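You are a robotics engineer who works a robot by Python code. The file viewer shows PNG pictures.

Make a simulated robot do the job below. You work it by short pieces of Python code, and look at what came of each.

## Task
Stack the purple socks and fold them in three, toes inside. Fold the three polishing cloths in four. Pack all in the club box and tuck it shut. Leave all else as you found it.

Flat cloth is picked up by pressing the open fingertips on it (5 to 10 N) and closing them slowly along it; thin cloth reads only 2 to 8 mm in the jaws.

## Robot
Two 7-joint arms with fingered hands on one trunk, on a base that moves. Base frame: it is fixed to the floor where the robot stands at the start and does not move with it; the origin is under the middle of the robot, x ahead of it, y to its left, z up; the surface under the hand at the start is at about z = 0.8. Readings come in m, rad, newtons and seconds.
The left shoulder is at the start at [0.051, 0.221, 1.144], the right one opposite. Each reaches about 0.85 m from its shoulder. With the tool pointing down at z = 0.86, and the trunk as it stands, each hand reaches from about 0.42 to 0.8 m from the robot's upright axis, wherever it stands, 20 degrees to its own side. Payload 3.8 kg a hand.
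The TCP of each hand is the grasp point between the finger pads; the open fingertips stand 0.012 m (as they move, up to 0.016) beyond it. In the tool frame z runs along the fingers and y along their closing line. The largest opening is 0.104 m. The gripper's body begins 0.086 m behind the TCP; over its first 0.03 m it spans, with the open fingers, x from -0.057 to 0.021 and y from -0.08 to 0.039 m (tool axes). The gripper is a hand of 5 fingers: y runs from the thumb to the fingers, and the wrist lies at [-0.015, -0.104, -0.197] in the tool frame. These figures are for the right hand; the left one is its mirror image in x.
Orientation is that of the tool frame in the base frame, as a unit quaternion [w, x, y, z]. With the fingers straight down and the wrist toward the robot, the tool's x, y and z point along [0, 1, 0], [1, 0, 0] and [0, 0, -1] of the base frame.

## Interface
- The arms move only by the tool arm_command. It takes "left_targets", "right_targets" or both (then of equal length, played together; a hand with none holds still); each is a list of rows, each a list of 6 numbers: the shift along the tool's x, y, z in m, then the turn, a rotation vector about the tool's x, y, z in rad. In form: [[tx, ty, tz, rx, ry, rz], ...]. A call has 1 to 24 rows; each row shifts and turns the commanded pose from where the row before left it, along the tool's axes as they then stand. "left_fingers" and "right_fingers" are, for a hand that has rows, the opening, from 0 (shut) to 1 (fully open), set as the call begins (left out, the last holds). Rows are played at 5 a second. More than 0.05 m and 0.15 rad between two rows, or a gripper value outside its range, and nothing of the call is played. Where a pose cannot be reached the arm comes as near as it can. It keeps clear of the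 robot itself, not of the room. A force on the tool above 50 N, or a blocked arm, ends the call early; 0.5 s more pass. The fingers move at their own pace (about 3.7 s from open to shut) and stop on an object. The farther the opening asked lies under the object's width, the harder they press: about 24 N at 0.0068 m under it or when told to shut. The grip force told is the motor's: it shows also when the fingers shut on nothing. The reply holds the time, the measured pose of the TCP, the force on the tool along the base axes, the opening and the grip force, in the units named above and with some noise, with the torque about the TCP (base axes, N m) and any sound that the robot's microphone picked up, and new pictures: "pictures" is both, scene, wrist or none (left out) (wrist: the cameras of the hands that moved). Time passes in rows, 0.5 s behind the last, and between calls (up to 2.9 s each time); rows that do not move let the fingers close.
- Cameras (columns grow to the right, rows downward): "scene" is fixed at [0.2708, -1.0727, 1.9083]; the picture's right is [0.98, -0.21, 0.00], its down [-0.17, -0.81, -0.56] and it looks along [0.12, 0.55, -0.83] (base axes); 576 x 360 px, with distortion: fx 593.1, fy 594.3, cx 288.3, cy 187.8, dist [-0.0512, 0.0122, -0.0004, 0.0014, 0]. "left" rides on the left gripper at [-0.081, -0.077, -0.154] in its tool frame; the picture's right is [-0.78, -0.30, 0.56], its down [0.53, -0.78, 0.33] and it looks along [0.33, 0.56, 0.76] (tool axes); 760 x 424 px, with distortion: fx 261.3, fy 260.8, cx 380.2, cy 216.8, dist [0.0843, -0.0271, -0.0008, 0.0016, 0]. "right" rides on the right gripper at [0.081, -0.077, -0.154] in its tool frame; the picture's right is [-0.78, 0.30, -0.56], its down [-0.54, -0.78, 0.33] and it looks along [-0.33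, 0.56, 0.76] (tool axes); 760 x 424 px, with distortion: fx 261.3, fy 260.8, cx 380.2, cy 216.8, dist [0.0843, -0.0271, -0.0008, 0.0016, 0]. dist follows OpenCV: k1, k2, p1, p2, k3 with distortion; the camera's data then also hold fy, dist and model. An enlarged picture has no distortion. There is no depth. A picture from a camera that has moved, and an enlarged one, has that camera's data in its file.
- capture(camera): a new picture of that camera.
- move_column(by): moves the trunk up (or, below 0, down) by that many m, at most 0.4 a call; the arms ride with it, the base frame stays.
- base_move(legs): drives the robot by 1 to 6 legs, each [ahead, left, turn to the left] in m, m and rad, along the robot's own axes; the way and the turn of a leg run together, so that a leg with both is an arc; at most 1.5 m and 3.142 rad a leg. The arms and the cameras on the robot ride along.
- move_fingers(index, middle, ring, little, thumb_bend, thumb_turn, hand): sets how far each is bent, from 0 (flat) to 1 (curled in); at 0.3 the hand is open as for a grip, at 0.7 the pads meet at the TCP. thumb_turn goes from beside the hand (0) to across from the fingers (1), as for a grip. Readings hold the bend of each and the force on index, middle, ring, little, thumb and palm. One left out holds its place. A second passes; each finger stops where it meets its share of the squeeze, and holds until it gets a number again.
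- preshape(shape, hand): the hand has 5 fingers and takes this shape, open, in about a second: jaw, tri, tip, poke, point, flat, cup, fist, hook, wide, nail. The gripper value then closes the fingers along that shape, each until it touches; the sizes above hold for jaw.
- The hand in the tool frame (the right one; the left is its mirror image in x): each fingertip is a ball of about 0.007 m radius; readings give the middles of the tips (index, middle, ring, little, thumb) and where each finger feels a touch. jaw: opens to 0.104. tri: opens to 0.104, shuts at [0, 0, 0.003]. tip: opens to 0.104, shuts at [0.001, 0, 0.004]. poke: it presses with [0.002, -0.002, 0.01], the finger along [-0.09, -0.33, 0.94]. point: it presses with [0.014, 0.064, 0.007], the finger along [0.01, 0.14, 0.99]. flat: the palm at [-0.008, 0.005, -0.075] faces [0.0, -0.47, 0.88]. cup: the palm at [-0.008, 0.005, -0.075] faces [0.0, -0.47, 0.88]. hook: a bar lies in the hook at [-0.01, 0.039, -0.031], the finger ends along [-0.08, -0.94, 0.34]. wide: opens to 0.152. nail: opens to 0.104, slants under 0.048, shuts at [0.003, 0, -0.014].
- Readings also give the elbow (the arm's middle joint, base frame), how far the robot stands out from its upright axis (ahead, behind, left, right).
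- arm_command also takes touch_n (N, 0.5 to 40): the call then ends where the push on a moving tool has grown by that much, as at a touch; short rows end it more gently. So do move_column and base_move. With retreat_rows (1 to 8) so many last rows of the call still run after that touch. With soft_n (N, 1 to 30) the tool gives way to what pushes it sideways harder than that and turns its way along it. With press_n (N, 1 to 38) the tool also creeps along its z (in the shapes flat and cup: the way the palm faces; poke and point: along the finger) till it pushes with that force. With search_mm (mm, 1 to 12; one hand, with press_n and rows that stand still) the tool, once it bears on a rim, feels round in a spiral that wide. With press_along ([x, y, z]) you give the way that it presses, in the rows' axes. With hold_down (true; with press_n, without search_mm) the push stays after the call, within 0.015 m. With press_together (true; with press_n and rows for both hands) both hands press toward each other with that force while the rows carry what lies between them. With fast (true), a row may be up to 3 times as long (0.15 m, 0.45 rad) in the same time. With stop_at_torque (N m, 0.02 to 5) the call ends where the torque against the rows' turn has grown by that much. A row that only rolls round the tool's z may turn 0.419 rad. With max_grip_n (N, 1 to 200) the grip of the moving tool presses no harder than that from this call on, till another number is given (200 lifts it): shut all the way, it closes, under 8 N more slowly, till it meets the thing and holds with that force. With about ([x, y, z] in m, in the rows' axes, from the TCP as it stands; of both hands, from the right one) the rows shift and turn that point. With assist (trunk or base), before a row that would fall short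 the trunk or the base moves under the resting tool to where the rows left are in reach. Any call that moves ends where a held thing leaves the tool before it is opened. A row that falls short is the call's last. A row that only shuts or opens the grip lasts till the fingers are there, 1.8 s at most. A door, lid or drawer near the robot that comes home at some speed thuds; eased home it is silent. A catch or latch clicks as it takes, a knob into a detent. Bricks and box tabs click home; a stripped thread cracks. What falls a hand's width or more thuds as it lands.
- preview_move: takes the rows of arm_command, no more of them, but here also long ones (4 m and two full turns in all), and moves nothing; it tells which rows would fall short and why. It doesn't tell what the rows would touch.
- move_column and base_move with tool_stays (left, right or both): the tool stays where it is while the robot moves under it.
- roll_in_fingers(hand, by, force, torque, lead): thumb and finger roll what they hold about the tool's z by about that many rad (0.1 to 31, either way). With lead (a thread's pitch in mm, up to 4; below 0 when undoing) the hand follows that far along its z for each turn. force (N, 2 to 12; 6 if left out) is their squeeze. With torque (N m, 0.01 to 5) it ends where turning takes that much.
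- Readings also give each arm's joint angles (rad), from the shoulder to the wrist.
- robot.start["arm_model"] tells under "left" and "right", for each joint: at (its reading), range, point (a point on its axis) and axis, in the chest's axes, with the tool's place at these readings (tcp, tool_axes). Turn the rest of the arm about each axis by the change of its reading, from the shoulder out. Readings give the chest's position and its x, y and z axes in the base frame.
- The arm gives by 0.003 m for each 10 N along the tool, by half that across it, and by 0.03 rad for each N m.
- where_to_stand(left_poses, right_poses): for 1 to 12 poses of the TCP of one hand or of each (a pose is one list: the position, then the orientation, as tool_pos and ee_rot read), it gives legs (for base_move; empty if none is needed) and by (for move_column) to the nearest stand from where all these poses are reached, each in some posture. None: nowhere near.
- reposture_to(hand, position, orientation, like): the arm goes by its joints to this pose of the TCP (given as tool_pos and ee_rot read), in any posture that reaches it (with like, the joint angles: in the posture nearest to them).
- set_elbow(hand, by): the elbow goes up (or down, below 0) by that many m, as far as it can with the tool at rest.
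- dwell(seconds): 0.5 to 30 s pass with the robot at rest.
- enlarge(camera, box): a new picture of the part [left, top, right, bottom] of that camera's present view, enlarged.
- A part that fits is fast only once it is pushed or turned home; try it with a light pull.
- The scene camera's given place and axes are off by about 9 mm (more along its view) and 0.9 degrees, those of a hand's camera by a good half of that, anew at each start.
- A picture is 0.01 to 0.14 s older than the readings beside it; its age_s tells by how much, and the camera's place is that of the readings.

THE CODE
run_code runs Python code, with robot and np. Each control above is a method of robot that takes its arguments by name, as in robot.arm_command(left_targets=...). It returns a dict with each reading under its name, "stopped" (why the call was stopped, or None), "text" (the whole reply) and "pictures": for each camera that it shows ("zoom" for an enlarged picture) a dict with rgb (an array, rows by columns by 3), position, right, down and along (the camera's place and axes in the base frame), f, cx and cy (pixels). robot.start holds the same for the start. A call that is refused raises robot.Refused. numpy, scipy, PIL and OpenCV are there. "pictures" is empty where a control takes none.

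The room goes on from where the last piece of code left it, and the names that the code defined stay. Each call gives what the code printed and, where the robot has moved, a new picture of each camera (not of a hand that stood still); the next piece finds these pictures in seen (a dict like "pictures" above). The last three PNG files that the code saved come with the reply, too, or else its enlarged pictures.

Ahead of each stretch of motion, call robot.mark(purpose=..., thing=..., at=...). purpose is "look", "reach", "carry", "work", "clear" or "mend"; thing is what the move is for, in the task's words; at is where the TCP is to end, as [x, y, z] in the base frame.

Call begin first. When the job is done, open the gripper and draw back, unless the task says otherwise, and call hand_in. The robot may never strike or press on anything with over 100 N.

Request:
begin()

```text
The code runs in /workdir/runs/start0.
time_s: 0.0
left_tool_pos: [0.4282, -0.0523, 0.9374]
left_ee_rot: [0.0, 0.706, 0.708, 0.004]
left_force: [0.0, 0.0, 0.0]
left_moment: [0.0, 0.0, 0.0]
left_grip_width: 0.1036
left_grasp_force: 0.1
left_shape: jaw
left_bend: [0.3, 0.3, 0.3, 0.3, 0.3, 0.97]
left_finger forces: [0.0, 0.1, 0.0, 0.0, 0.1, 0.0]
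left_fingertips: [[-0.0064, 0.0585, 0.0034], [0.0106, 0.0592, 0.0032], [0.0276, 0.0599, -0.0001], [0.0432, 0.0568, -0.019], [-0.0002, -0.0595, 0.0018]]
left_joint angles: [1.613, 0.337, -1.515, 2.044, 0.843, -1.707, 1.635]
left_elbow: [0.3351, 0.2901, 1.1159]
right_tool_pos: [0.322, -0.5012, 0.8897]
right_ee_rot: [-0.003, 0.71, 0.705, -0.002]
right_force: [0.0, 0.0, 0.0]
right_moment: [0.0, 0.0, 0.0]
right_grip_width: 0.1036
right_grasp_force: 0.0
right_shape: jaw
right_bend: [0.3, 0.3, 0.3, 0.3, 0.3, 0.97]
right_finger forces: [0.0, 0.0, 0.0, 0.0, 0.1, 0.0]
right_fingertips: [[0.0058, 0.0585, 0.0024], [-0.0111, 0.0592, 0.0035], [-0.0276, 0.0592, 0.0001], [-0.0429, 0.0578, -0.0191], [-0.0001, -0.0592, 0.0028]]
right_joint angles: [-0.567, 0.674, 1.031, 2.169, 1.192, -1.346, -0.202]
right_elbow: [-0.0761, -0.4229, 0.9729]
trunk travel left (down, up): [-0.222, 0.234]
robot x, y, heading: [0.0008, 0.0012, 0.001]
stands out: [0.5, 0.32, 0.34, 0.56]
chest position: [0.012, -0.0002, 1.1493]
chest axes: [[0.9895, 0.0001, -0.1446], [0.0, 1.0, 0.0001], [0.1446, -0.0001, 0.9895]]
at 0 s; pictures: scene, right, left
```

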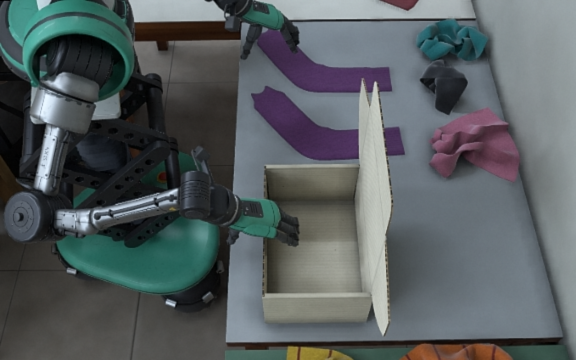

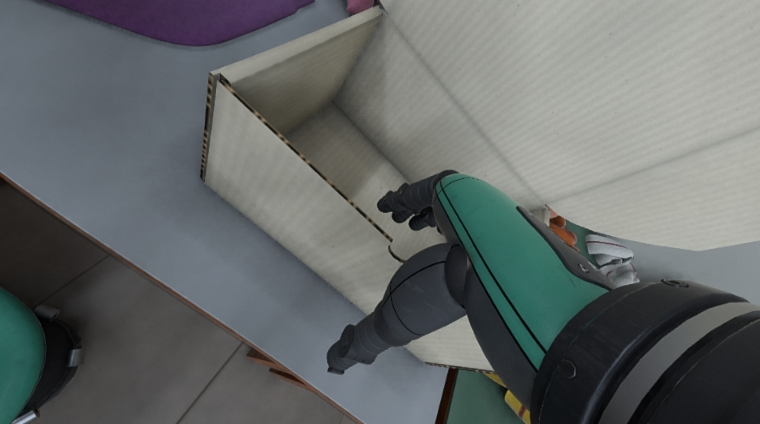

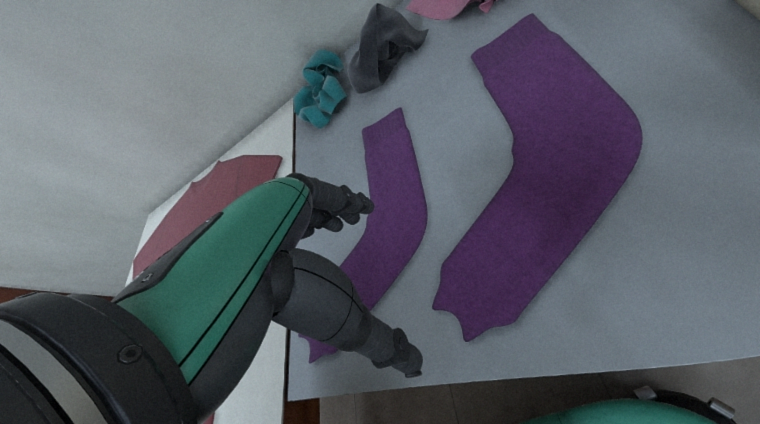

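```python
import json
print(robot.start.keys())
print(robot.start['arm_model'])
for k,v in robot.start['pictures'].items():
    print(k,{a:b for a,b in v.items() if a!='rgb'})
print(robot.start['text'])
r=robot.enlarge(camera='scene',box=[400,0,540,200])
r=robot.enlarge(camera='scene',box=[230,10,430,170])
r=robot.enlarge(camera='scene',box=[220,60,440,350])
```

```text
dict_keys(['stopped', 'text', 'time_s', 'left_tool_pos', 'left_ee_rot', 'left_force', 'left_moment', 'left_grip_width', 'left_grasp_force', 'left_shape', 'left_bend', 'left_finger forces', 'left_fingertips', 'left_joint angles', 'left_elbow', 'right_tool_pos', 'right_ee_rot', 'right_force', 'right_moment', 'right_grip_width', 'right_grasp_force', 'right_shape', 'right_bend', 'right_finger forces', 'right_fingertips', 'right_joint angles', 'right_elbow', 'trunk travel left (down, up)', 'robot x, y, heading', 'stands out', 'chest position', 'chest axes', 'pictures', 'arm_model'])
{'left': {'at': [1.61338, 0.33702, -1.51495, 2.04291, 0.84317, -1.70711, 1.63572], 'range': [[-1.15192, 2.96706], [-0.40143, 2.56563], [-2.56563, 2.56563], [0.03491, 2.51327], [-2.86234, 2.86234], [-2.00713, 2.00713], [-3.00197, 3.00197]], 'point': [[0.0397, 0.1522, 0.0002], [0.0397, 0.2212, 0.0002], [0.1224, 0.2502, 0.0037], [0.3248, 0.2899, 0.0141], [0.3396, 0.1821, 0.0207], [0.309, -0.0386, 0.0305], [0.3484, -0.0382, -0.0079]], 'axis': [[0.0, -1.0, 0.0001], [-0.0428, 0.0001, 0.9991], [-0.9429, -0.3306, -0.0404], [0.0612, -0.0528, -0.9967], [0.1373, 0.9896, -0.044], [-0.6976, 0.0651, -0.7135], [-0.7153, -0.007, 0.6988]], 'slides': [False, False, False, False, False, False, False], 'tcp': [0.4421, -0.0521, -0.1488], 'tool_axes': [[-0.0049, 1.0, 0.005], [0.9886, 0.0041, 0.1508], [0.1507, 0.0057, -0.9886]]}, 'right': {'at': [-0.56706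, 0.6737, 1.03097, 2.17014, 1.19154, -1.34582, -0.20193], 'range': [[-1.15192, 2.96706], [-0.40143, 2.56563], [-2.56563, 2.56563], [0.03491, 2.51327], [-2.86234, 2.86234], [-2.00713, 2.00713], [-3.00197, 3.00197]], 'point': [[0.0397, -0.152, 0.0002], [0.0397, -0.221, 0.0003], [0.003, -0.2756, -0.0575], [-0.0615, -0.423, -0.1871], [0.0276, -0.4706, -0.146], [0.2132, -0.5155, -0.0307], [0.2521, -0.5157, -0.0696]], 'axis': [[0.0, -1.0, 0.0001], [-0.8436, 0.0001, 0.5369], [-0.4196, -0.6239, -0.6592], [-0.5515, -0.4016, 0.7311], [0.832, -0.2015, 0.5169], [-0.1482, -0.9786, -0.143], [0.7067, -0.0036, -0.7075]], 'slides': [False, False, False, False, False, False, False], 'tcp': [0.3441, -0.5011, -0.2116], 'tool_axes': [[0.0064, 1.0, 0.0012], [0.9903, -0.0065, 0.1386], [0.1386, 0.0003, -0.9903]]}}
scene {'position': array([ 0.2708, -1.0727,  1.9083]), 'right': array([ 0.978 , -0.2084,  0.    ]), 'down': array([-0.1726, -0.8098, -0.5608]), 'along': array([ 0.1169,  0.5485, -0.828 ]), 'f': 593.1, 'cx': 288.3, 'cy': 187.8, 'fy': 594.3, 'dist': array([-0.0512,  0.0122, -0.0004,  0.0014,  0.    ]), 'model': 'radial', 'age_s': 0.038}
right {'position': array([ 0.2462, -0.4187,  1.044 ]), 'right': array([ 0.2934, -0.7785,  0.5549]), 'down': array([-0.7823, -0.5291, -0.3286]), 'along': array([ 0.5494, -0.3376, -0.7643]), 'f': 261.3, 'cx': 380.2, 'cy': 216.8, 'fy': 260.8, 'dist': array([ 0.0843, -0.0271, -0.0008,  0.0016,  0.    ]), 'model': 'radial', 'age_s': 0.028}
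left {'position': array([ 0.3506, -0.1348,  1.0927]), 'right': array([-0.2893, -0.7738, -0.5635]), 'down': array([-0.7764,  0.534 , -0.3347]), 'along': array([ 0.56  ,  0.3406, -0.7552]), 'f': 261.3, 'cx': 380.2, 'cy': 216.8, 'fy': 260.8, 'dist': array([ 0.0843, -0.0271, -0.0008,  0.0016,  0.    ]), 'model': 'radial', 'age_s': 0.036}
time_s: 0.0
left_tool_pos: [0.4282, -0.0523, 0.9374]
left_ee_rot: [0.0, 0.706, 0.708, 0.004]
left_force: [0.0, 0.0, 0.0]
left_moment: [0.0, 0.0, 0.0]
left_grip_width: 0.1036
left_grasp_force: 0.1
left_shape: jaw
left_bend: [0.3, 0.3, 0.3, 0.3, 0.3, 0.97]
left_finger forces: [0.0, 0.1, 0.0, 0.0, 0.1, 0.0]
left_fingertips: [[-0.0064, 0.0585, 0.0034], [0.0106, 0.0592, 0.0032], [0.0276, 0.0599, -0.0001], [0.0432, 0.0568, -0.019], [-0.0002, -0.0595, 0.0018]]
left_joint angles: [1.613, 0.337, -1.515, 2.044, 0.843, -1.707, 1.635]
left_elbow: [0.3351, 0.2901, 1.1159]
right_tool_pos: [0.322, -0.5012, 0.8897]
right_ee_rot: [-0.003, 0.71, 0.705, -0.002]
right_force: [0.0, 0.0, 0.0]
right_moment: [0.0, 0.0, 0.0]
right_grip_width: 0.1036
right_grasp_force: 0.0
right_shape: jaw
right_bend: [0.3, 0.3, 0.3, 0.3, 0.3, 0.97]
right_finger forces: [0.0, 0.0, 0.0, 0.0, 0.1, 0.0]
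right_fingertips: [[0.0058, 0.0585, 0.0024], [-0.0111, 0.0592, 0.0035], [-0.0276, 0.0592, 0.0001], [-0.0429, 0.0578, -0.0191], [-0.0001, -0.0592, 0.0028]]
right_joint angles: [-0.567, 0.674, 1.031, 2.169, 1.192, -1.346, -0.202]
right_elbow: [-0.0761, -0.4229, 0.9729]
trunk travel left (down, up): [-0.222, 0.234]
robot x, y, heading: [0.0008, 0.0012, 0.001]
stands out: [0.5, 0.32, 0.34, 0.56]
chest position: [0.012, -0.0002, 1.1493]
chest axes: [[0.9895, 0.0001, -0.1446], [0.0, 1.0, 0.0001], [0.1446, -0.0001, 0.9895]]
at 0 s; pictures: 002_zoom.png, 003_zoom.png, 004_zoom.png
```

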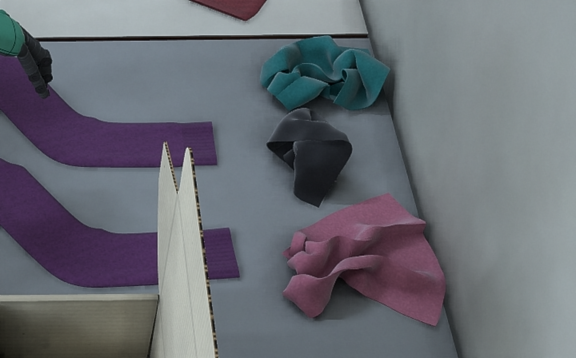

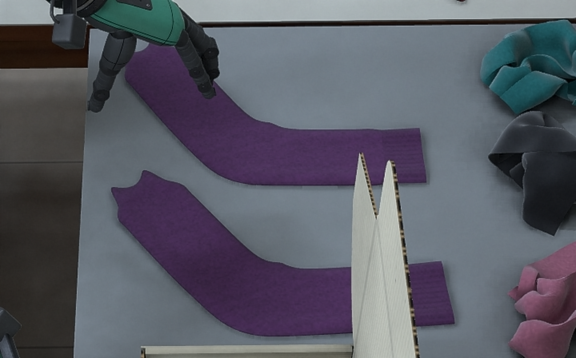

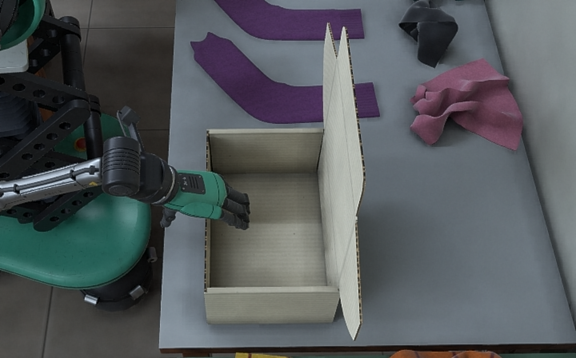

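```python
import cv2, numpy as np
from PIL import Image
from scipy.spatial.transform import Rotation as Rot
np.set_printoptions(precision=4,suppress=True,linewidth=160)
def Kof(c): return np.array([[c['f'],0,c['cx']],[0,c.get('fy',c['f']),c['cy']],[0,0,1.]])
def dist(c):
    d=c.get('dist',None)
    return np.zeros(5) if d is None else np.array(d,float)
def ray(c,u,v):
    p=cv2.undistortPointsIter(np.array([[[u,v]]],float),Kof(c),dist(c),None,None,(cv2.TERM_CRITERIA_COUNT|cv2.TERM_CRITERIA_EPS,50,1e-9))[0,0]
    d=p[0]*np.array(c['right'])+p[1]*np.array(c['down'])+np.array(c['along'])
    return np.array(c['position']),d/np.linalg.norm(d)
def onz(c,u,v,z):
    o,d=ray(c,u,v); return o+d*(z-o[2])/d[2]
def proj(c,P):
    P=np.atleast_2d(np.array(P,float))-np.array(c['position'])
    Q=np.stack([P@c['right'],P@c['down'],P@c['along']],1)
    uv,_=cv2.projectPoints(Q,np.zeros(3),np.zeros(3),Kof(c),dist(c))
    return uv[:,0,:]
def tri(*obs):
    A=np.zeros((3,3));b=np.zeros(3);rs=[]
    for c,u,v in obs:
        o,d=ray(c,u,v);M=np.eye(3)-np.outer(d,d);A+=M;b+=M@o;rs.append((o,d))
    p=np.linalg.solve(A,b)
    return p,[round(float(np.linalg.norm(np.cross(p-o,d))),4) for o,d in rs]
def save(img,name,scale=1):
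    im=Image.fromarray(np.asarray(img).astype(np.uint8))
    if scale!=1: im=im.resize((int(im.width*scale),int(im.height*scale)),Image.BICUBIC)
    im.save(name)
def ortho(c,z,xr,yr,res=0.001,grid=0.05):
    # top view: image up = +x, image left = +y
    xs=np.arange(xr[1],xr[0],-res); ys=np.arange(yr[1],yr[0],-res)
    X,Y=np.meshgrid(xs,ys,indexing='ij')
    P=np.stack([X.ravel(),Y.ravel(),np.full(X.size,z)],1)-np.array(c['position'])
    x=P@c['right'];y=P@c['down'];w=P@c['along']
    w=np.where(w<0.01,np.nan,w)
    x/=w;y/=w;r2=x*x+y*y;d=dist(c)
    f=1+d[0]*r2+d[1]*r2**2+d[4]*r2**3
    xd=x*f+2*d[2]*x*y+d[3]*(r2+2*x*x); yd=y*f+d[2]*(r2+2*y*y)+2*d[3]*x*y
    K=Kof(c);u=K[0,0]*xd+K[0,2];v=K[1,1]*yd+K[1,2]
    bad=~(r2<3.0);u[bad]=-10;v[bad]=-10
    im=cv2.remap(np.asarray(c['rgb']).astype(np.uint8),u.reshape(X.shape).astype(np.float32),v.reshape(X.shape).astype(np.float32),cv2.INTER_CUBIC)
    im=np.ascontiguousarray(im)
    if grid:
        ov=im.copy()
        for gx in np.arange(np.ceil(xr[0]/grid)*grid,xr[1],grid):
            i=int(round((xr[1]-gx)/res));cv2.line(ov,(0,i),(im.shape[1],i),(255,255,0),1);cv2.putText(im,'%.2f'%gx,(2,i-2),0,0.4,(255,255,0),1);cv2.putText(ov,'%.2f'%gx,(2,i-2),0,0.4,(255,255,0),1)
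        for gy in np.arange(np.ceil(yr[0]/grid)*grid,yr[1],grid):
            j=int(round((yr[1]-gy)/res));cv2.line(ov,(j,0),(j,im.shape[0]),(255,255,0),1);cv2.putText(im,'%.2f'%gy,(j+2,12),0,0.4,(255,255,0),1);cv2.putText(ov,'%.2f'%gy,(j+2,12),0,0.4,(255,255,0),1)
        im=cv2.addWeighted(im,0.72,ov,0.28,0)
    return im
S0=robot.start['pictures']
sc,lc,rc=S0['scene'],S0['left'],S0['right']
# matched points
print('sock2 cuff a',tri((sc,399,127),(lc,532,13)))
print('sock2 cuff b',tri((sc,399,127),(lc,471,55)))
print('sock1 cuff',tri((sc,388,67.5),(lc,363,129)),tri((sc,391,91),(lc,401,108)))
print('toe',tri((sc,251,95),(lc,466,341)),tri((sc,267,86),(lc,432,307)))
print('box corner',tri((sc,264.5,165.5),(rc,211,74)))
a=robot.enlarge(camera='scene',box=[230,150,410,345])['pictures']['zoom']
b=robot.enlarge(camera='right',box=[180,0,580,300])['pictures']['zoom']
c=robot.enlarge(camera='left',box=[270,0,510,140])['pictures']['zoom']
print({k:v for k,v in a.items() if k!='rgb'},a['rgb'].shape)
```

```text
sock2 cuff a (array([ 0.6833, -0.2785,  0.8456]), [0.0268, 0.0268])
sock2 cuff b (array([ 0.722 , -0.2266,  0.8013]), [0.0055, 0.0055])
sock1 cuff (array([ 0.7581, -0.0288,  0.8021]), [0.0047, 0.0047]) (array([ 0.7424, -0.1045,  0.7953]), [0.0051, 0.0051])
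toe (array([ 0.3864, -0.0434,  0.8007]), [0.0074, 0.0074]) (array([ 0.4315, -0.0199,  0.7958]), [0.0086, 0.0086])
box corner (array([ 0.3738, -0.3448,  0.8967]), [0.007, 0.007])
{'position': array([ 0.2708, -1.0727,  1.9083]), 'right': array([ 0.978 , -0.2084,  0.    ]), 'down': array([-0.1726, -0.8098, -0.5608]), 'along': array([ 0.1169,  0.5485, -0.828 ]), 'f': 1087.0, 'cx': 229.6, 'cy': 69.1, 'age_s': 0.038} (358, 576, 3)
at 0 s; pictures: 005_zoom.png, 006_zoom.png, 007_zoom.png
```

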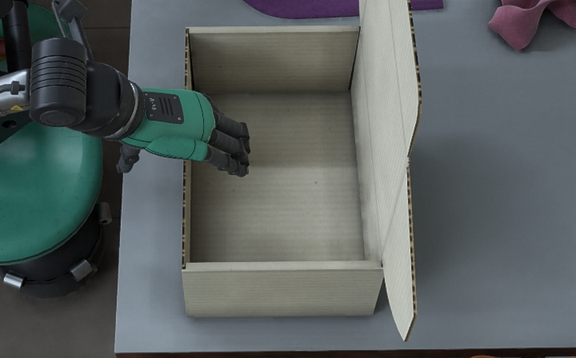

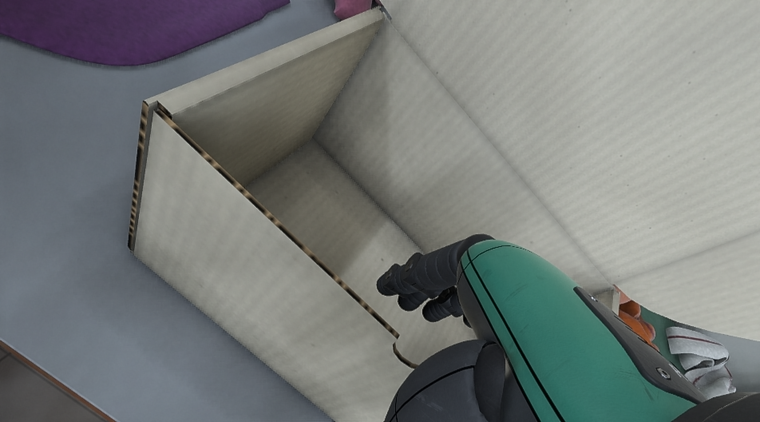

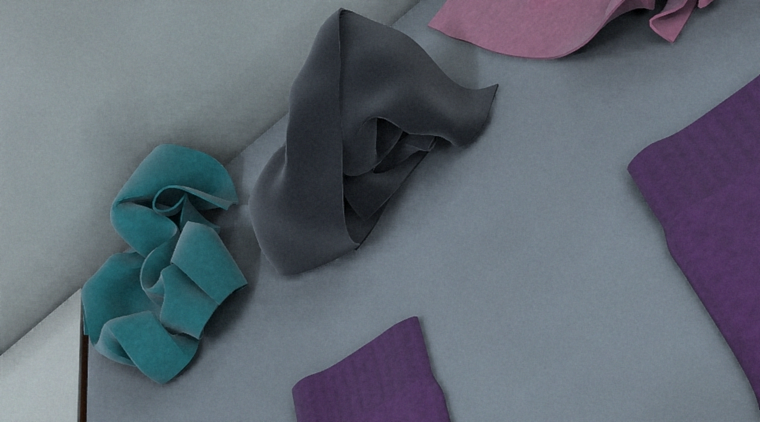

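```python
o1=ortho(sc,0.8,(0.1,1.1),(-0.85,0.25),0.0012)
o2=ortho(lc,0.8,(0.1,1.1),(-0.85,0.25),0.0012)
o3=ortho(rc,0.8,(0.1,1.1),(-0.85,0.25),0.0012)
save(o1,'o1.png');save(o2,'o2.png');save(sc['rgb'],'o3.png',2.5)
```

```text
at 0 s; pictures: o1.png, o2.png, o3.png
```

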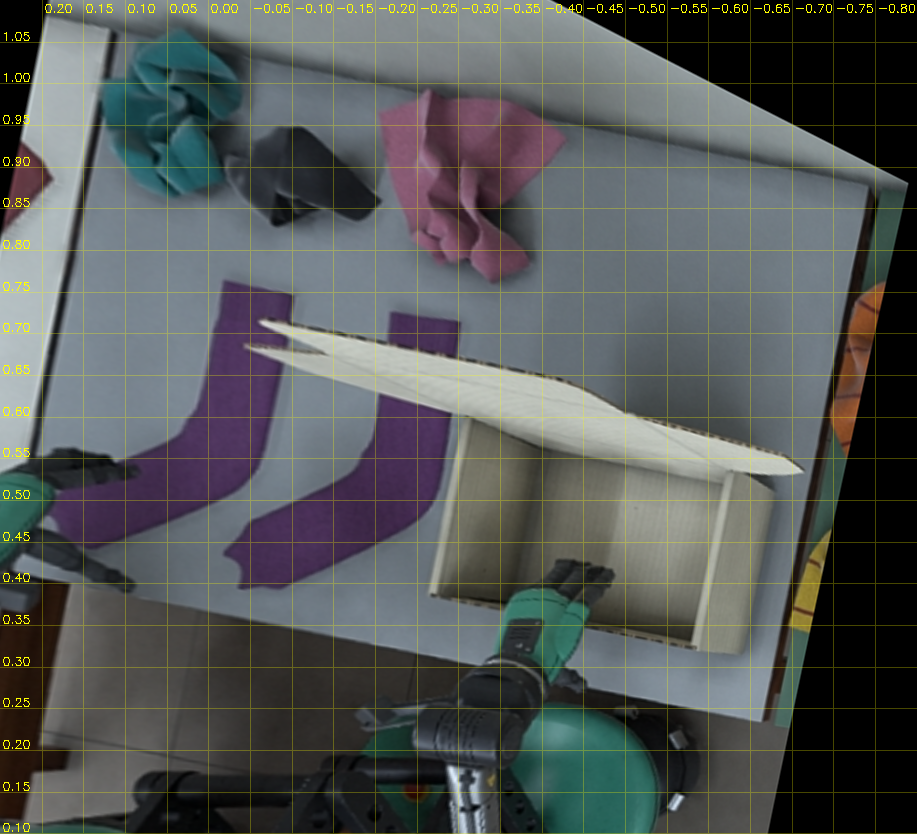

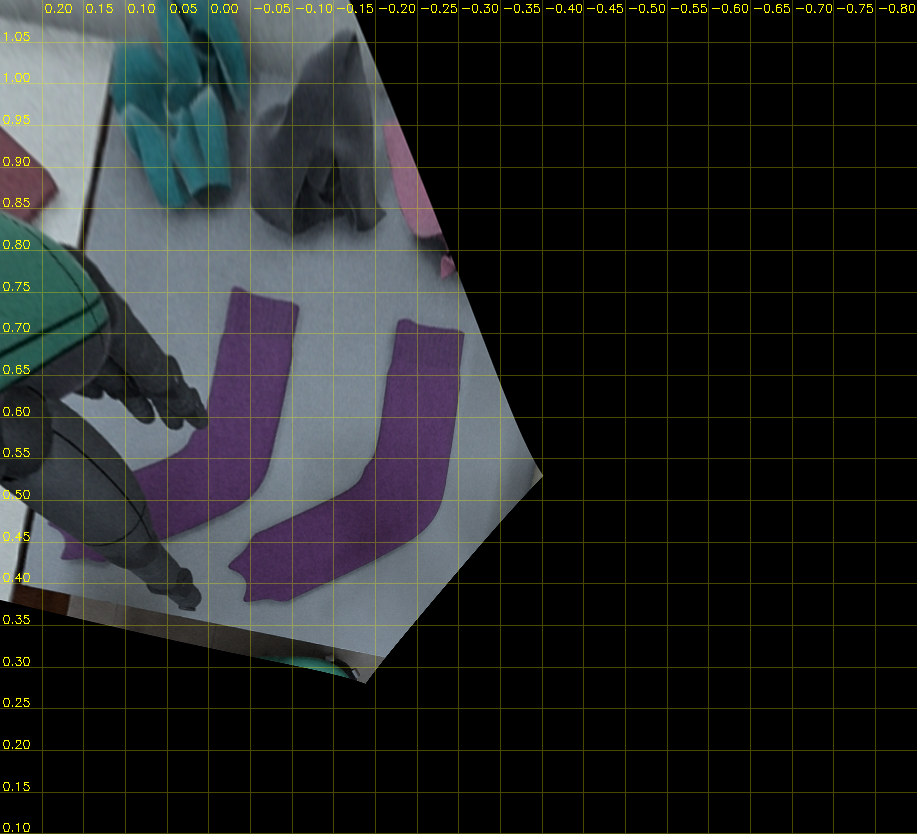

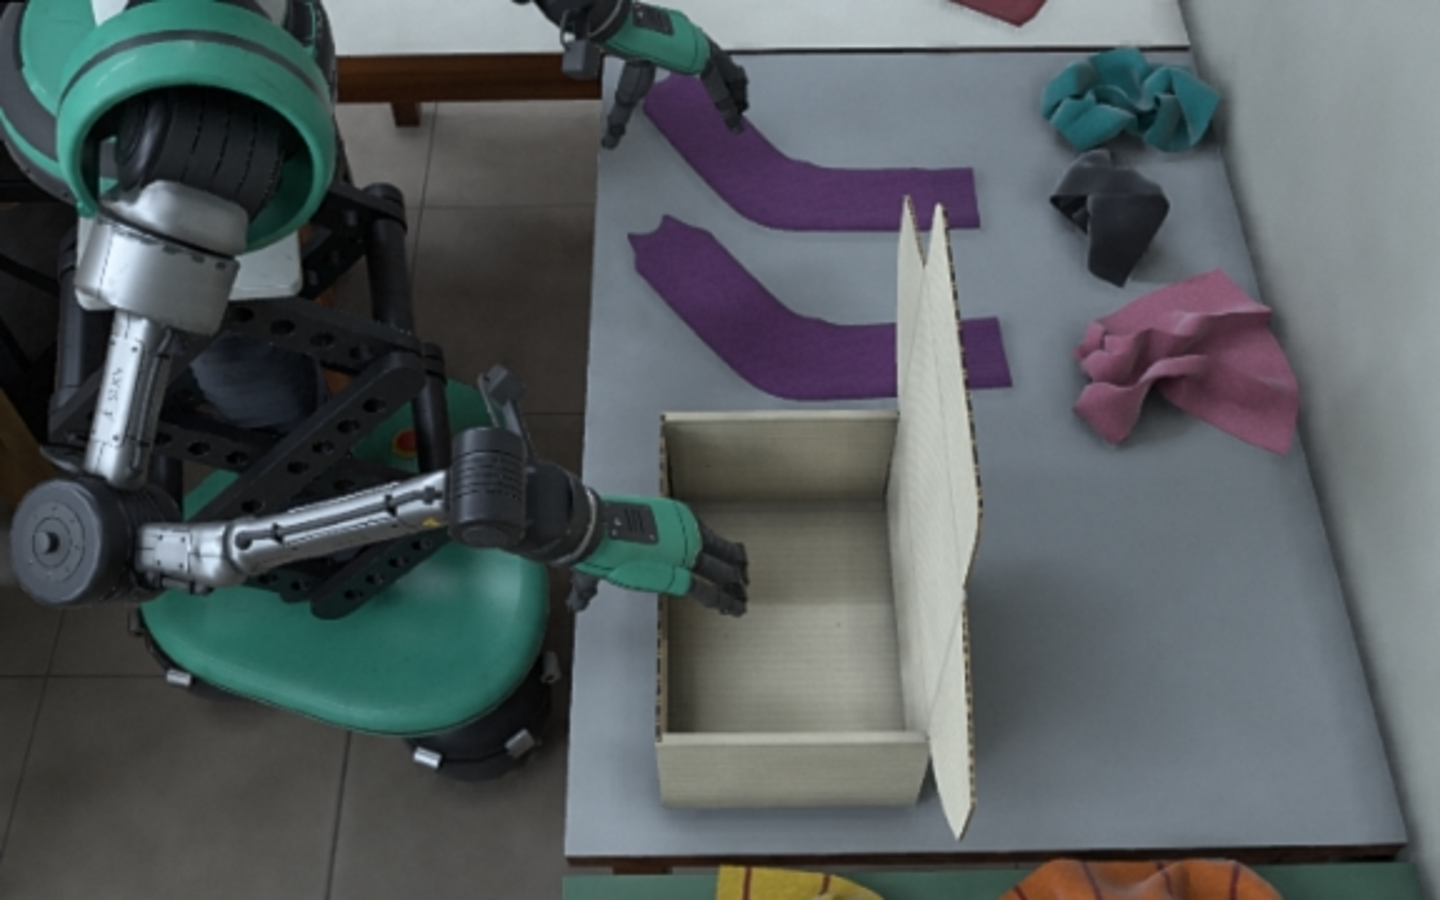

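```python
a=robot.enlarge(camera='scene',box=[320,70,430,200])['pictures']['zoom']
b=robot.enlarge(camera='scene',box=[320,190,430,345])['pictures']['zoom']
c=robot.enlarge(camera='right',box=[380,0,760,300])['pictures']['zoom']
save(a['rgb'],'a.png',2);save(b['rgb'],'b.png',2);save(c['rgb'],'c.png',1.6)
```

```text
at 0 s; pictures: a.png, b.png, c.png
```

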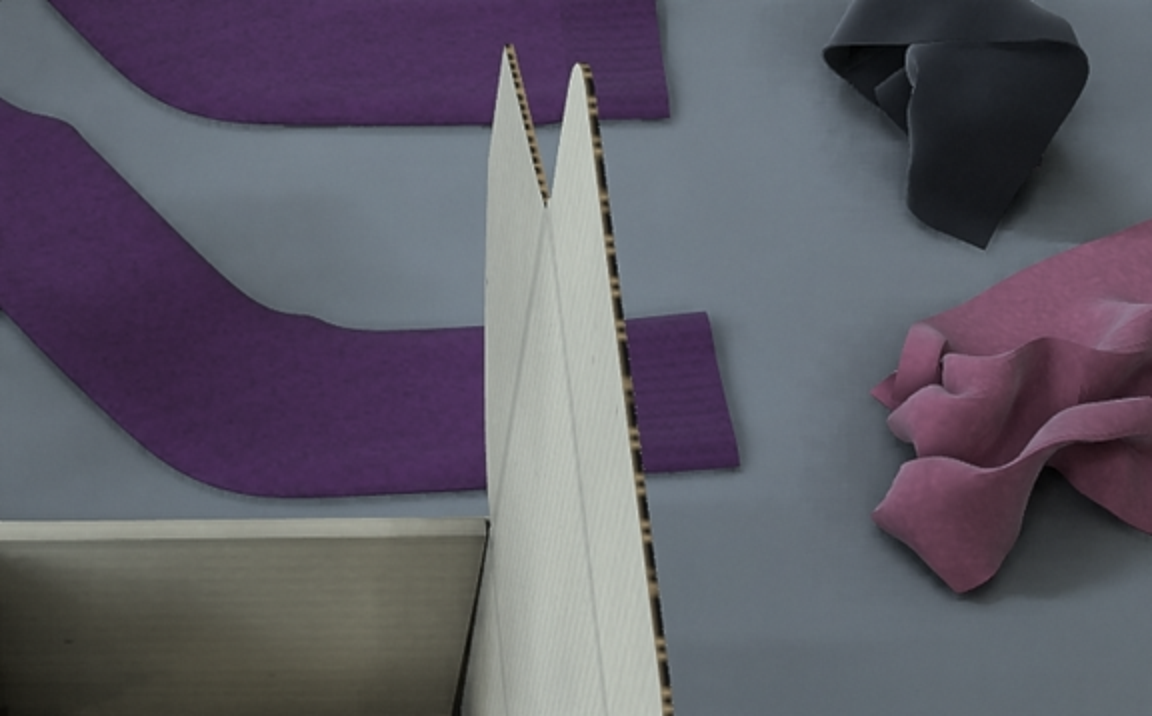

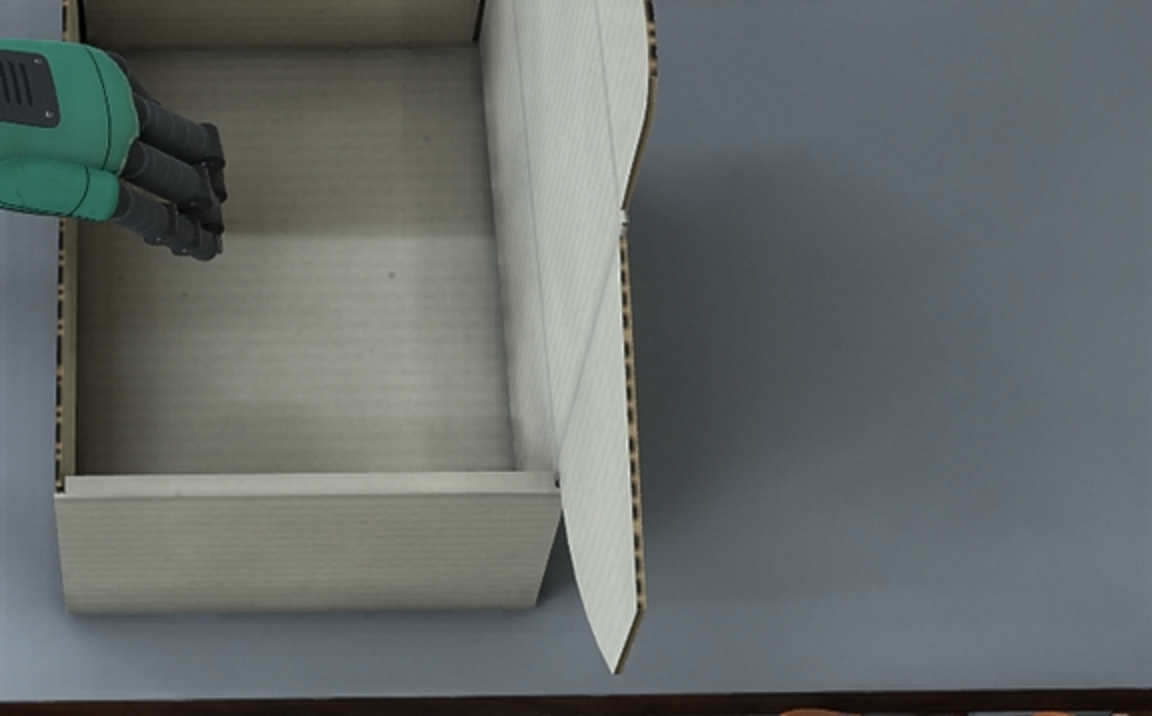

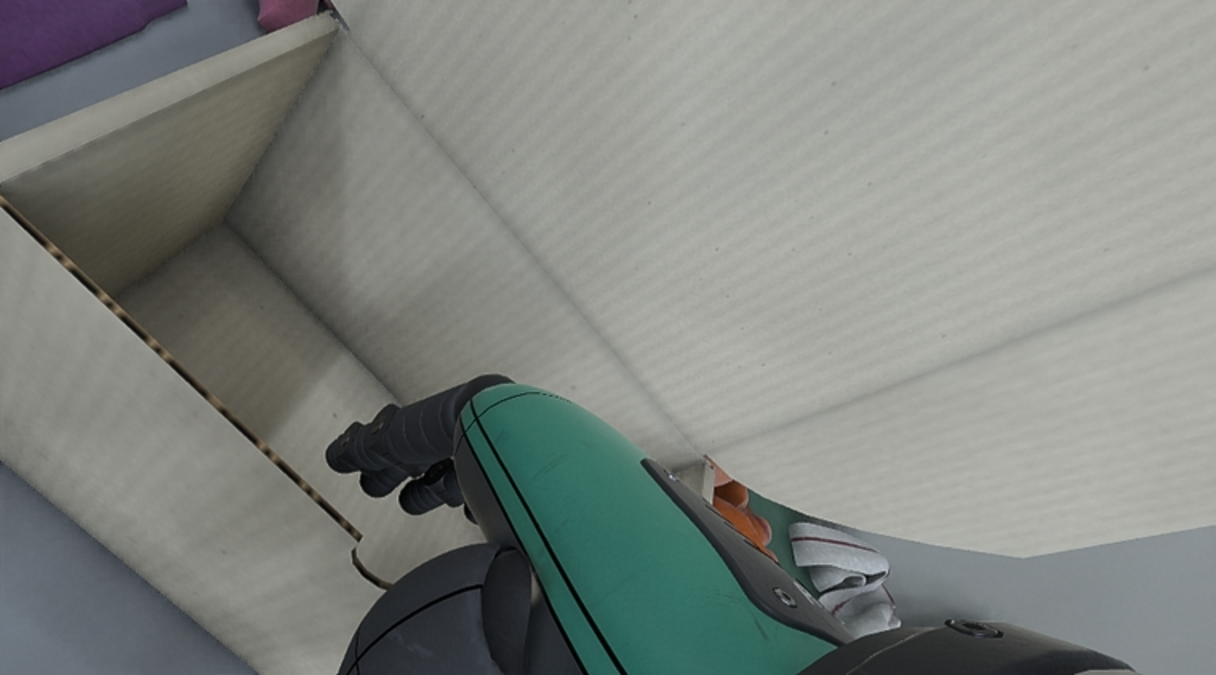

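```python
import time
AM=robot.start['arm_model']
def fk_chest(h,q):
    m=AM[h];R=np.eye(3);t=np.zeros(3);pts=[]
    for i in range(7):
        p=np.array(m['point'][i]);a=np.array(m['axis'][i]);a=a/np.linalg.norm(a)
        pts.append(R@p+t)
        Ri=Rot.from_rotvec(a*(q[i]-m['at'][i])).as_matrix()
        t=R@(p-Ri@p)+t;R=R@Ri
    return R@np.array(m['tcp'])+t,R@np.array(m['tool_axes']).T,np.array(pts)
def fk(h,q,st):
    C=np.array(st['chest axes']).T;c=np.array(st['chest position'])
    p,R,pts=fk_chest(h,q)
    return C@p+c,C@R,pts@C.T+c
st=robot.start
for h in('left','right'):
    p,R,pts=fk(h,st[h+'_joint angles'],st);print(h,p,st[h+'_tool_pos']);print(pts)
# box corners
for n,(u,v) in dict(FLtop=(264.5,165.5),FRtop=(262.3,296),BRtop=(371,295),BLtop=(358.5,164.5)).items():
    print(n,onz(sc,u,v,0.897))
for n,(u,v) in dict(FRbot=(264.5,321.5),BRbot=(366.5,320.7),tFL=(240,23),tFR=(226.5,341.5),tBR=(562,337),tBL=(475,20.5)).items():
    print(n,onz(sc,u,v,0.8))
print('rc FL bottom',onz(rc,202,180,0.8),'table edge',onz(rc,0,172,0.8),onz(rc,355,423,0.8))
print('lc table edge',onz(lc,290,400,0.8),onz(lc,759,356,0.8),onz(lc,294,98,0.8))
print('base front',onz(sc,219,250,0.2),onz(sc,219,250,0.3),onz(sc,222,268,0.1))
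print('link',[onz(sc,153,78,z) for z in (0.3,0.5,0.7)],[onz(sc,172,142,z) for z in (0.3,0.5,0.7)])
def qdown(yaw):
    R=Rot.from_rotvec([0,0,yaw]).as_matrix()@np.array([[0,1,0],[1,0,0],[0,0,-1.]])
    x,y,z,w=Rot.from_matrix(R).as_quat();return [w,x,y,z]
for P in ([0.75,-0.07,0.81],[0.85,-0.1,0.81],[0.95,-0.1,0.81],[0.95,-0.4,0.81]):
    r=robot.where_to_stand(right_poses=[P+qdown(0)]);print(P,r['text'])
```

```text
left [ 0.4275 -0.0524  0.938 ] [0.4282, -0.0523, 0.9374]
[[ 0.0513  0.152   1.1438]
 [ 0.0513  0.221   1.1438]
 [ 0.1336  0.25    1.1353]
 [ 0.3354  0.2897  1.1162]
 [ 0.3509  0.1819  1.1206]
 [ 0.3218 -0.0388  1.1347]
 [ 0.3552 -0.0384  1.091 ]]
right [ 0.3218 -0.5015  0.89  ] [0.322, -0.5012, 0.8897]
[[ 0.0513 -0.1522  1.1437]
 [ 0.0513 -0.2212  1.1438]
 [ 0.0067 -0.2758  1.092 ]
 [-0.0759 -0.4233  0.9731]
 [ 0.0182 -0.4709  1.0008]
 [ 0.2185 -0.516   1.0879]
 [ 0.2514 -0.5162  1.0438]]
FLtop [ 0.3762 -0.3367  0.897 ]
FRtop [ 0.3169 -0.6271  0.897 ]
BRtop [ 0.5127 -0.6669  0.897 ]
BLtop [ 0.5712 -0.3756  0.897 ]
FRbot [ 0.3155 -0.6383  0.8   ]
BRbot [ 0.5118 -0.6785  0.8   ]
tFL [0.4108 0.2322 0.8   ]
tFR [ 0.2362 -0.663   0.8   ]
tBR [ 0.8755 -0.7927  0.8   ]
tBL [1.0592 0.1072 0.8   ]
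rc FL bottom [ 0.3499 -0.3625  0.8   ] table edge [ 0.291 -0.283  0.8  ] [ 0.2293 -0.5714  0.8   ]
lc table edge [0.3987 0.2194 0.8   ] [ 0.3114 -0.2118  0.8   ] [1.04   0.1087 0.8   ]
base front [ 0.2406 -0.1326  0.2   ] [ 0.2423 -0.1877  0.3   ] [ 0.2387 -0.1477  0.1   ]
link [array([0.1033, 0.5861, 0.3   ]), array([0.1242, 0.3798, 0.5   ]), array([0.145 , 0.1735, 0.7   ])] [array([0.1435, 0.2638, 0.3   ]), array([0.1593, 0.0976, 0.5   ]), array([ 0.1751, -0.0686,  0.7   ])]
[0.75, -0.07, 0.81] legs: [[0.075, 0.0, 0.0]]
by: -0.1
[0.85, -0.1, 0.81] legs: [[0.075, 0.0, 0.0], [0.0, 0.0, 0.262]]
by: -0.2
[0.95, -0.1, 0.81] legs: [[0.15, -0.075, 0.0], [0.0, 0.0, 1.047]]
by: 0.0
[0.95, -0.4, 0.81] legs: [[0.225, -0.15, 0.0], [0.0, 0.0, 0.262]]
by: -0.1
at 0 s; pictures: scene
```

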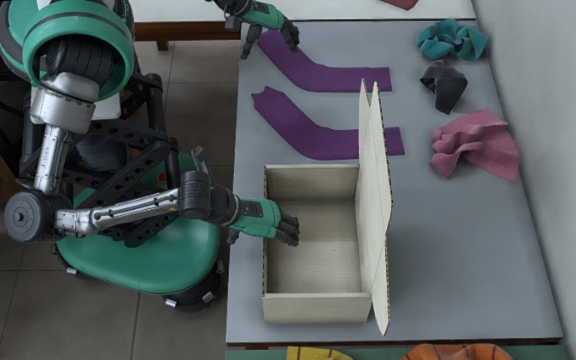

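```python
from scipy.optimize import least_squares
TH=-0.199
RT=Rot.from_rotvec([0,0,TH]).as_matrix()
def B(p): return np.array(p,float)@RT.T      # table -> base
def T(p): return np.array(p,float)@RT        # base -> table
def camT(c):
    d=dict(c)
    for k in('position','right','down','along'): d[k]=T(c[k])
    return d
D0=np.array([[0,1,0],[1,0,0],[0,0,-1.]])
def RD(yaw=0,pitch=0,roll=0):
    # table-frame tool rotation, degrees. pitch>0: fingers point forward (along tool y); roll about tool y
    return Rot.from_euler('z',yaw,degrees=True).as_matrix()@Rot.from_euler('y',-pitch,degrees=True).as_matrix()@Rot.from_euler('x',roll,degrees=True).as_matrix()@D0
def q2R(q): return Rot.from_quat([q[1],q[2],q[3],q[0]]).as_matrix()
def R2q(R): x,y,z,w=Rot.from_matrix(R).as_quat();return [w,x,y,z]
ST=dict(robot.start)
def pose(h,s=None):
    s=s or ST
    return T(s[h+'_tool_pos']),RT.T@q2R(s[h+'_ee_rot'])
def chestT(s=None,base=None):
    s=s or ST
    C=np.array(s['chest axes']).T;c=np.array(s['chest position'])
    if base is not None:
        x,y,hd=s['robot x, y, heading'];Rz=Rot.from_rotvec([0,0,-hd]).as_matrix()
        C=Rz@C;c=Rz@(c-[x,y,0]);Rz=Rot.from_euler('z',base[2],degrees=True).as_matrix()
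        return Rz@C,Rz@c+[base[0],base[1],base[3] if len(base)>3 else 0]
    return RT.T@C,T(c)
def ik(h,p,R,q0=None,base=None,w=0.01):
    C,c=chestT(base=base);rg=np.array(AM[h]['range'])
    q0=np.array(ST[h+'_joint angles'] if q0 is None else q0)
    def f(q):
        pp,RR,_=fk_chest(h,q)
        return np.r_[(C@pp+c-p)*5,Rot.from_matrix(C@RR@R.T).as_rotvec(),w*(q-q0)]
    s=least_squares(f,np.clip(q0,rg[:,0]+.021,rg[:,1]-.021),bounds=(rg[:,0]+.02,rg[:,1]-.02))
    e=f(s.x);pts=fk_chest(h,s.x)[2]@C.T+c
    return s.x,np.linalg.norm(e[:3])/5,np.linalg.norm(e[3:6]),pts
scT,lcT,rcT=camT(sc),camT(lc),camT(rc)
z1=camT(robot.enlarge(camera='scene',box=[235,10,425,170])['pictures']['zoom'])
o1=ortho(z1,0.8,(0.32,0.85),(-0.3,0.35),0.0007)
o2=ortho(lcT,0.8,(0.32,0.85),(-0.3,0.35),0.0007)
save(o1,'o1.png');save(o2,'o2.png')
z2=camT(robot.enlarge(camera='scene',box=[405,10,535,190])['pictures']['zoom'])
save(ortho(z2,0.81,(0.75,1.08),(-0.3,0.35),0.0006),'o3.png')
for n,(u,v) in dict(FLtop=(264.5,165.5),FRtop=(262.3,296),BRtop=(371,295),BLtop=(358.5,164.5)).items():
    print(n,onz(scT,u,v,0.897))
for n,(u,v) in dict(lidL=(372.5,107),lidR=(385.5,237),wingL=(363.3,78.5),wingL2=(358.7,105),flapL=(376,82),wingR=(384,335),flapR=(392,205)).items():
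    o,d=ray(scT,u,v);print(n,[o+d*(z-o[2])/d[2] for z in (1.0,1.08,1.1,1.17)])
```

```text
FLtop [ 0.4354 -0.2557  0.897 ]
FRtop [ 0.4346 -0.5521  0.897 ]
BRtop [ 0.6344 -0.5524  0.897 ]
BLtop [ 0.6342 -0.2553  0.897 ]
lidL [array([ 0.6582, -0.186 ,  1.    ]), array([ 0.6423, -0.2575,  1.08  ]), array([ 0.6383, -0.2754,  1.1   ]), array([ 0.6244, -0.338 ,  1.17  ])]
lidR [array([ 0.6535, -0.4887,  1.    ]), array([ 0.638 , -0.5336,  1.08  ]), array([ 0.6341, -0.5448,  1.1   ]), array([ 0.6206, -0.584 ,  1.17  ])]
wingL [array([ 0.6461, -0.1056,  1.    ]), array([ 0.6312, -0.1842,  1.08  ]), array([ 0.6275, -0.2039,  1.1   ]), array([ 0.6145, -0.2726,  1.17  ])]
wingL2 [array([ 0.6304, -0.1803,  1.    ]), array([ 0.617 , -0.2523,  1.08  ]), array([ 0.6136, -0.2703,  1.1   ]), array([ 0.6018, -0.3334,  1.17  ])]
flapL [array([ 0.672, -0.116,  1.   ]), array([ 0.6549, -0.1937,  1.08  ]), array([ 0.6506, -0.2131,  1.1   ]), array([ 0.6356, -0.2811,  1.17  ])]
wingR [array([ 0.6332, -0.6665,  1.    ]), array([ 0.6194, -0.6957,  1.08  ]), array([ 0.616, -0.703,  1.1  ]), array([ 0.604 , -0.7286,  1.17  ])]
flapR [array([ 0.6721, -0.4226,  1.    ]), array([ 0.655 , -0.4732,  1.08  ]), array([ 0.6507, -0.4859,  1.1   ]), array([ 0.6357, -0.5303,  1.17  ])]
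at 0 s; pictures: o1.png, o2.png, o3.png
```

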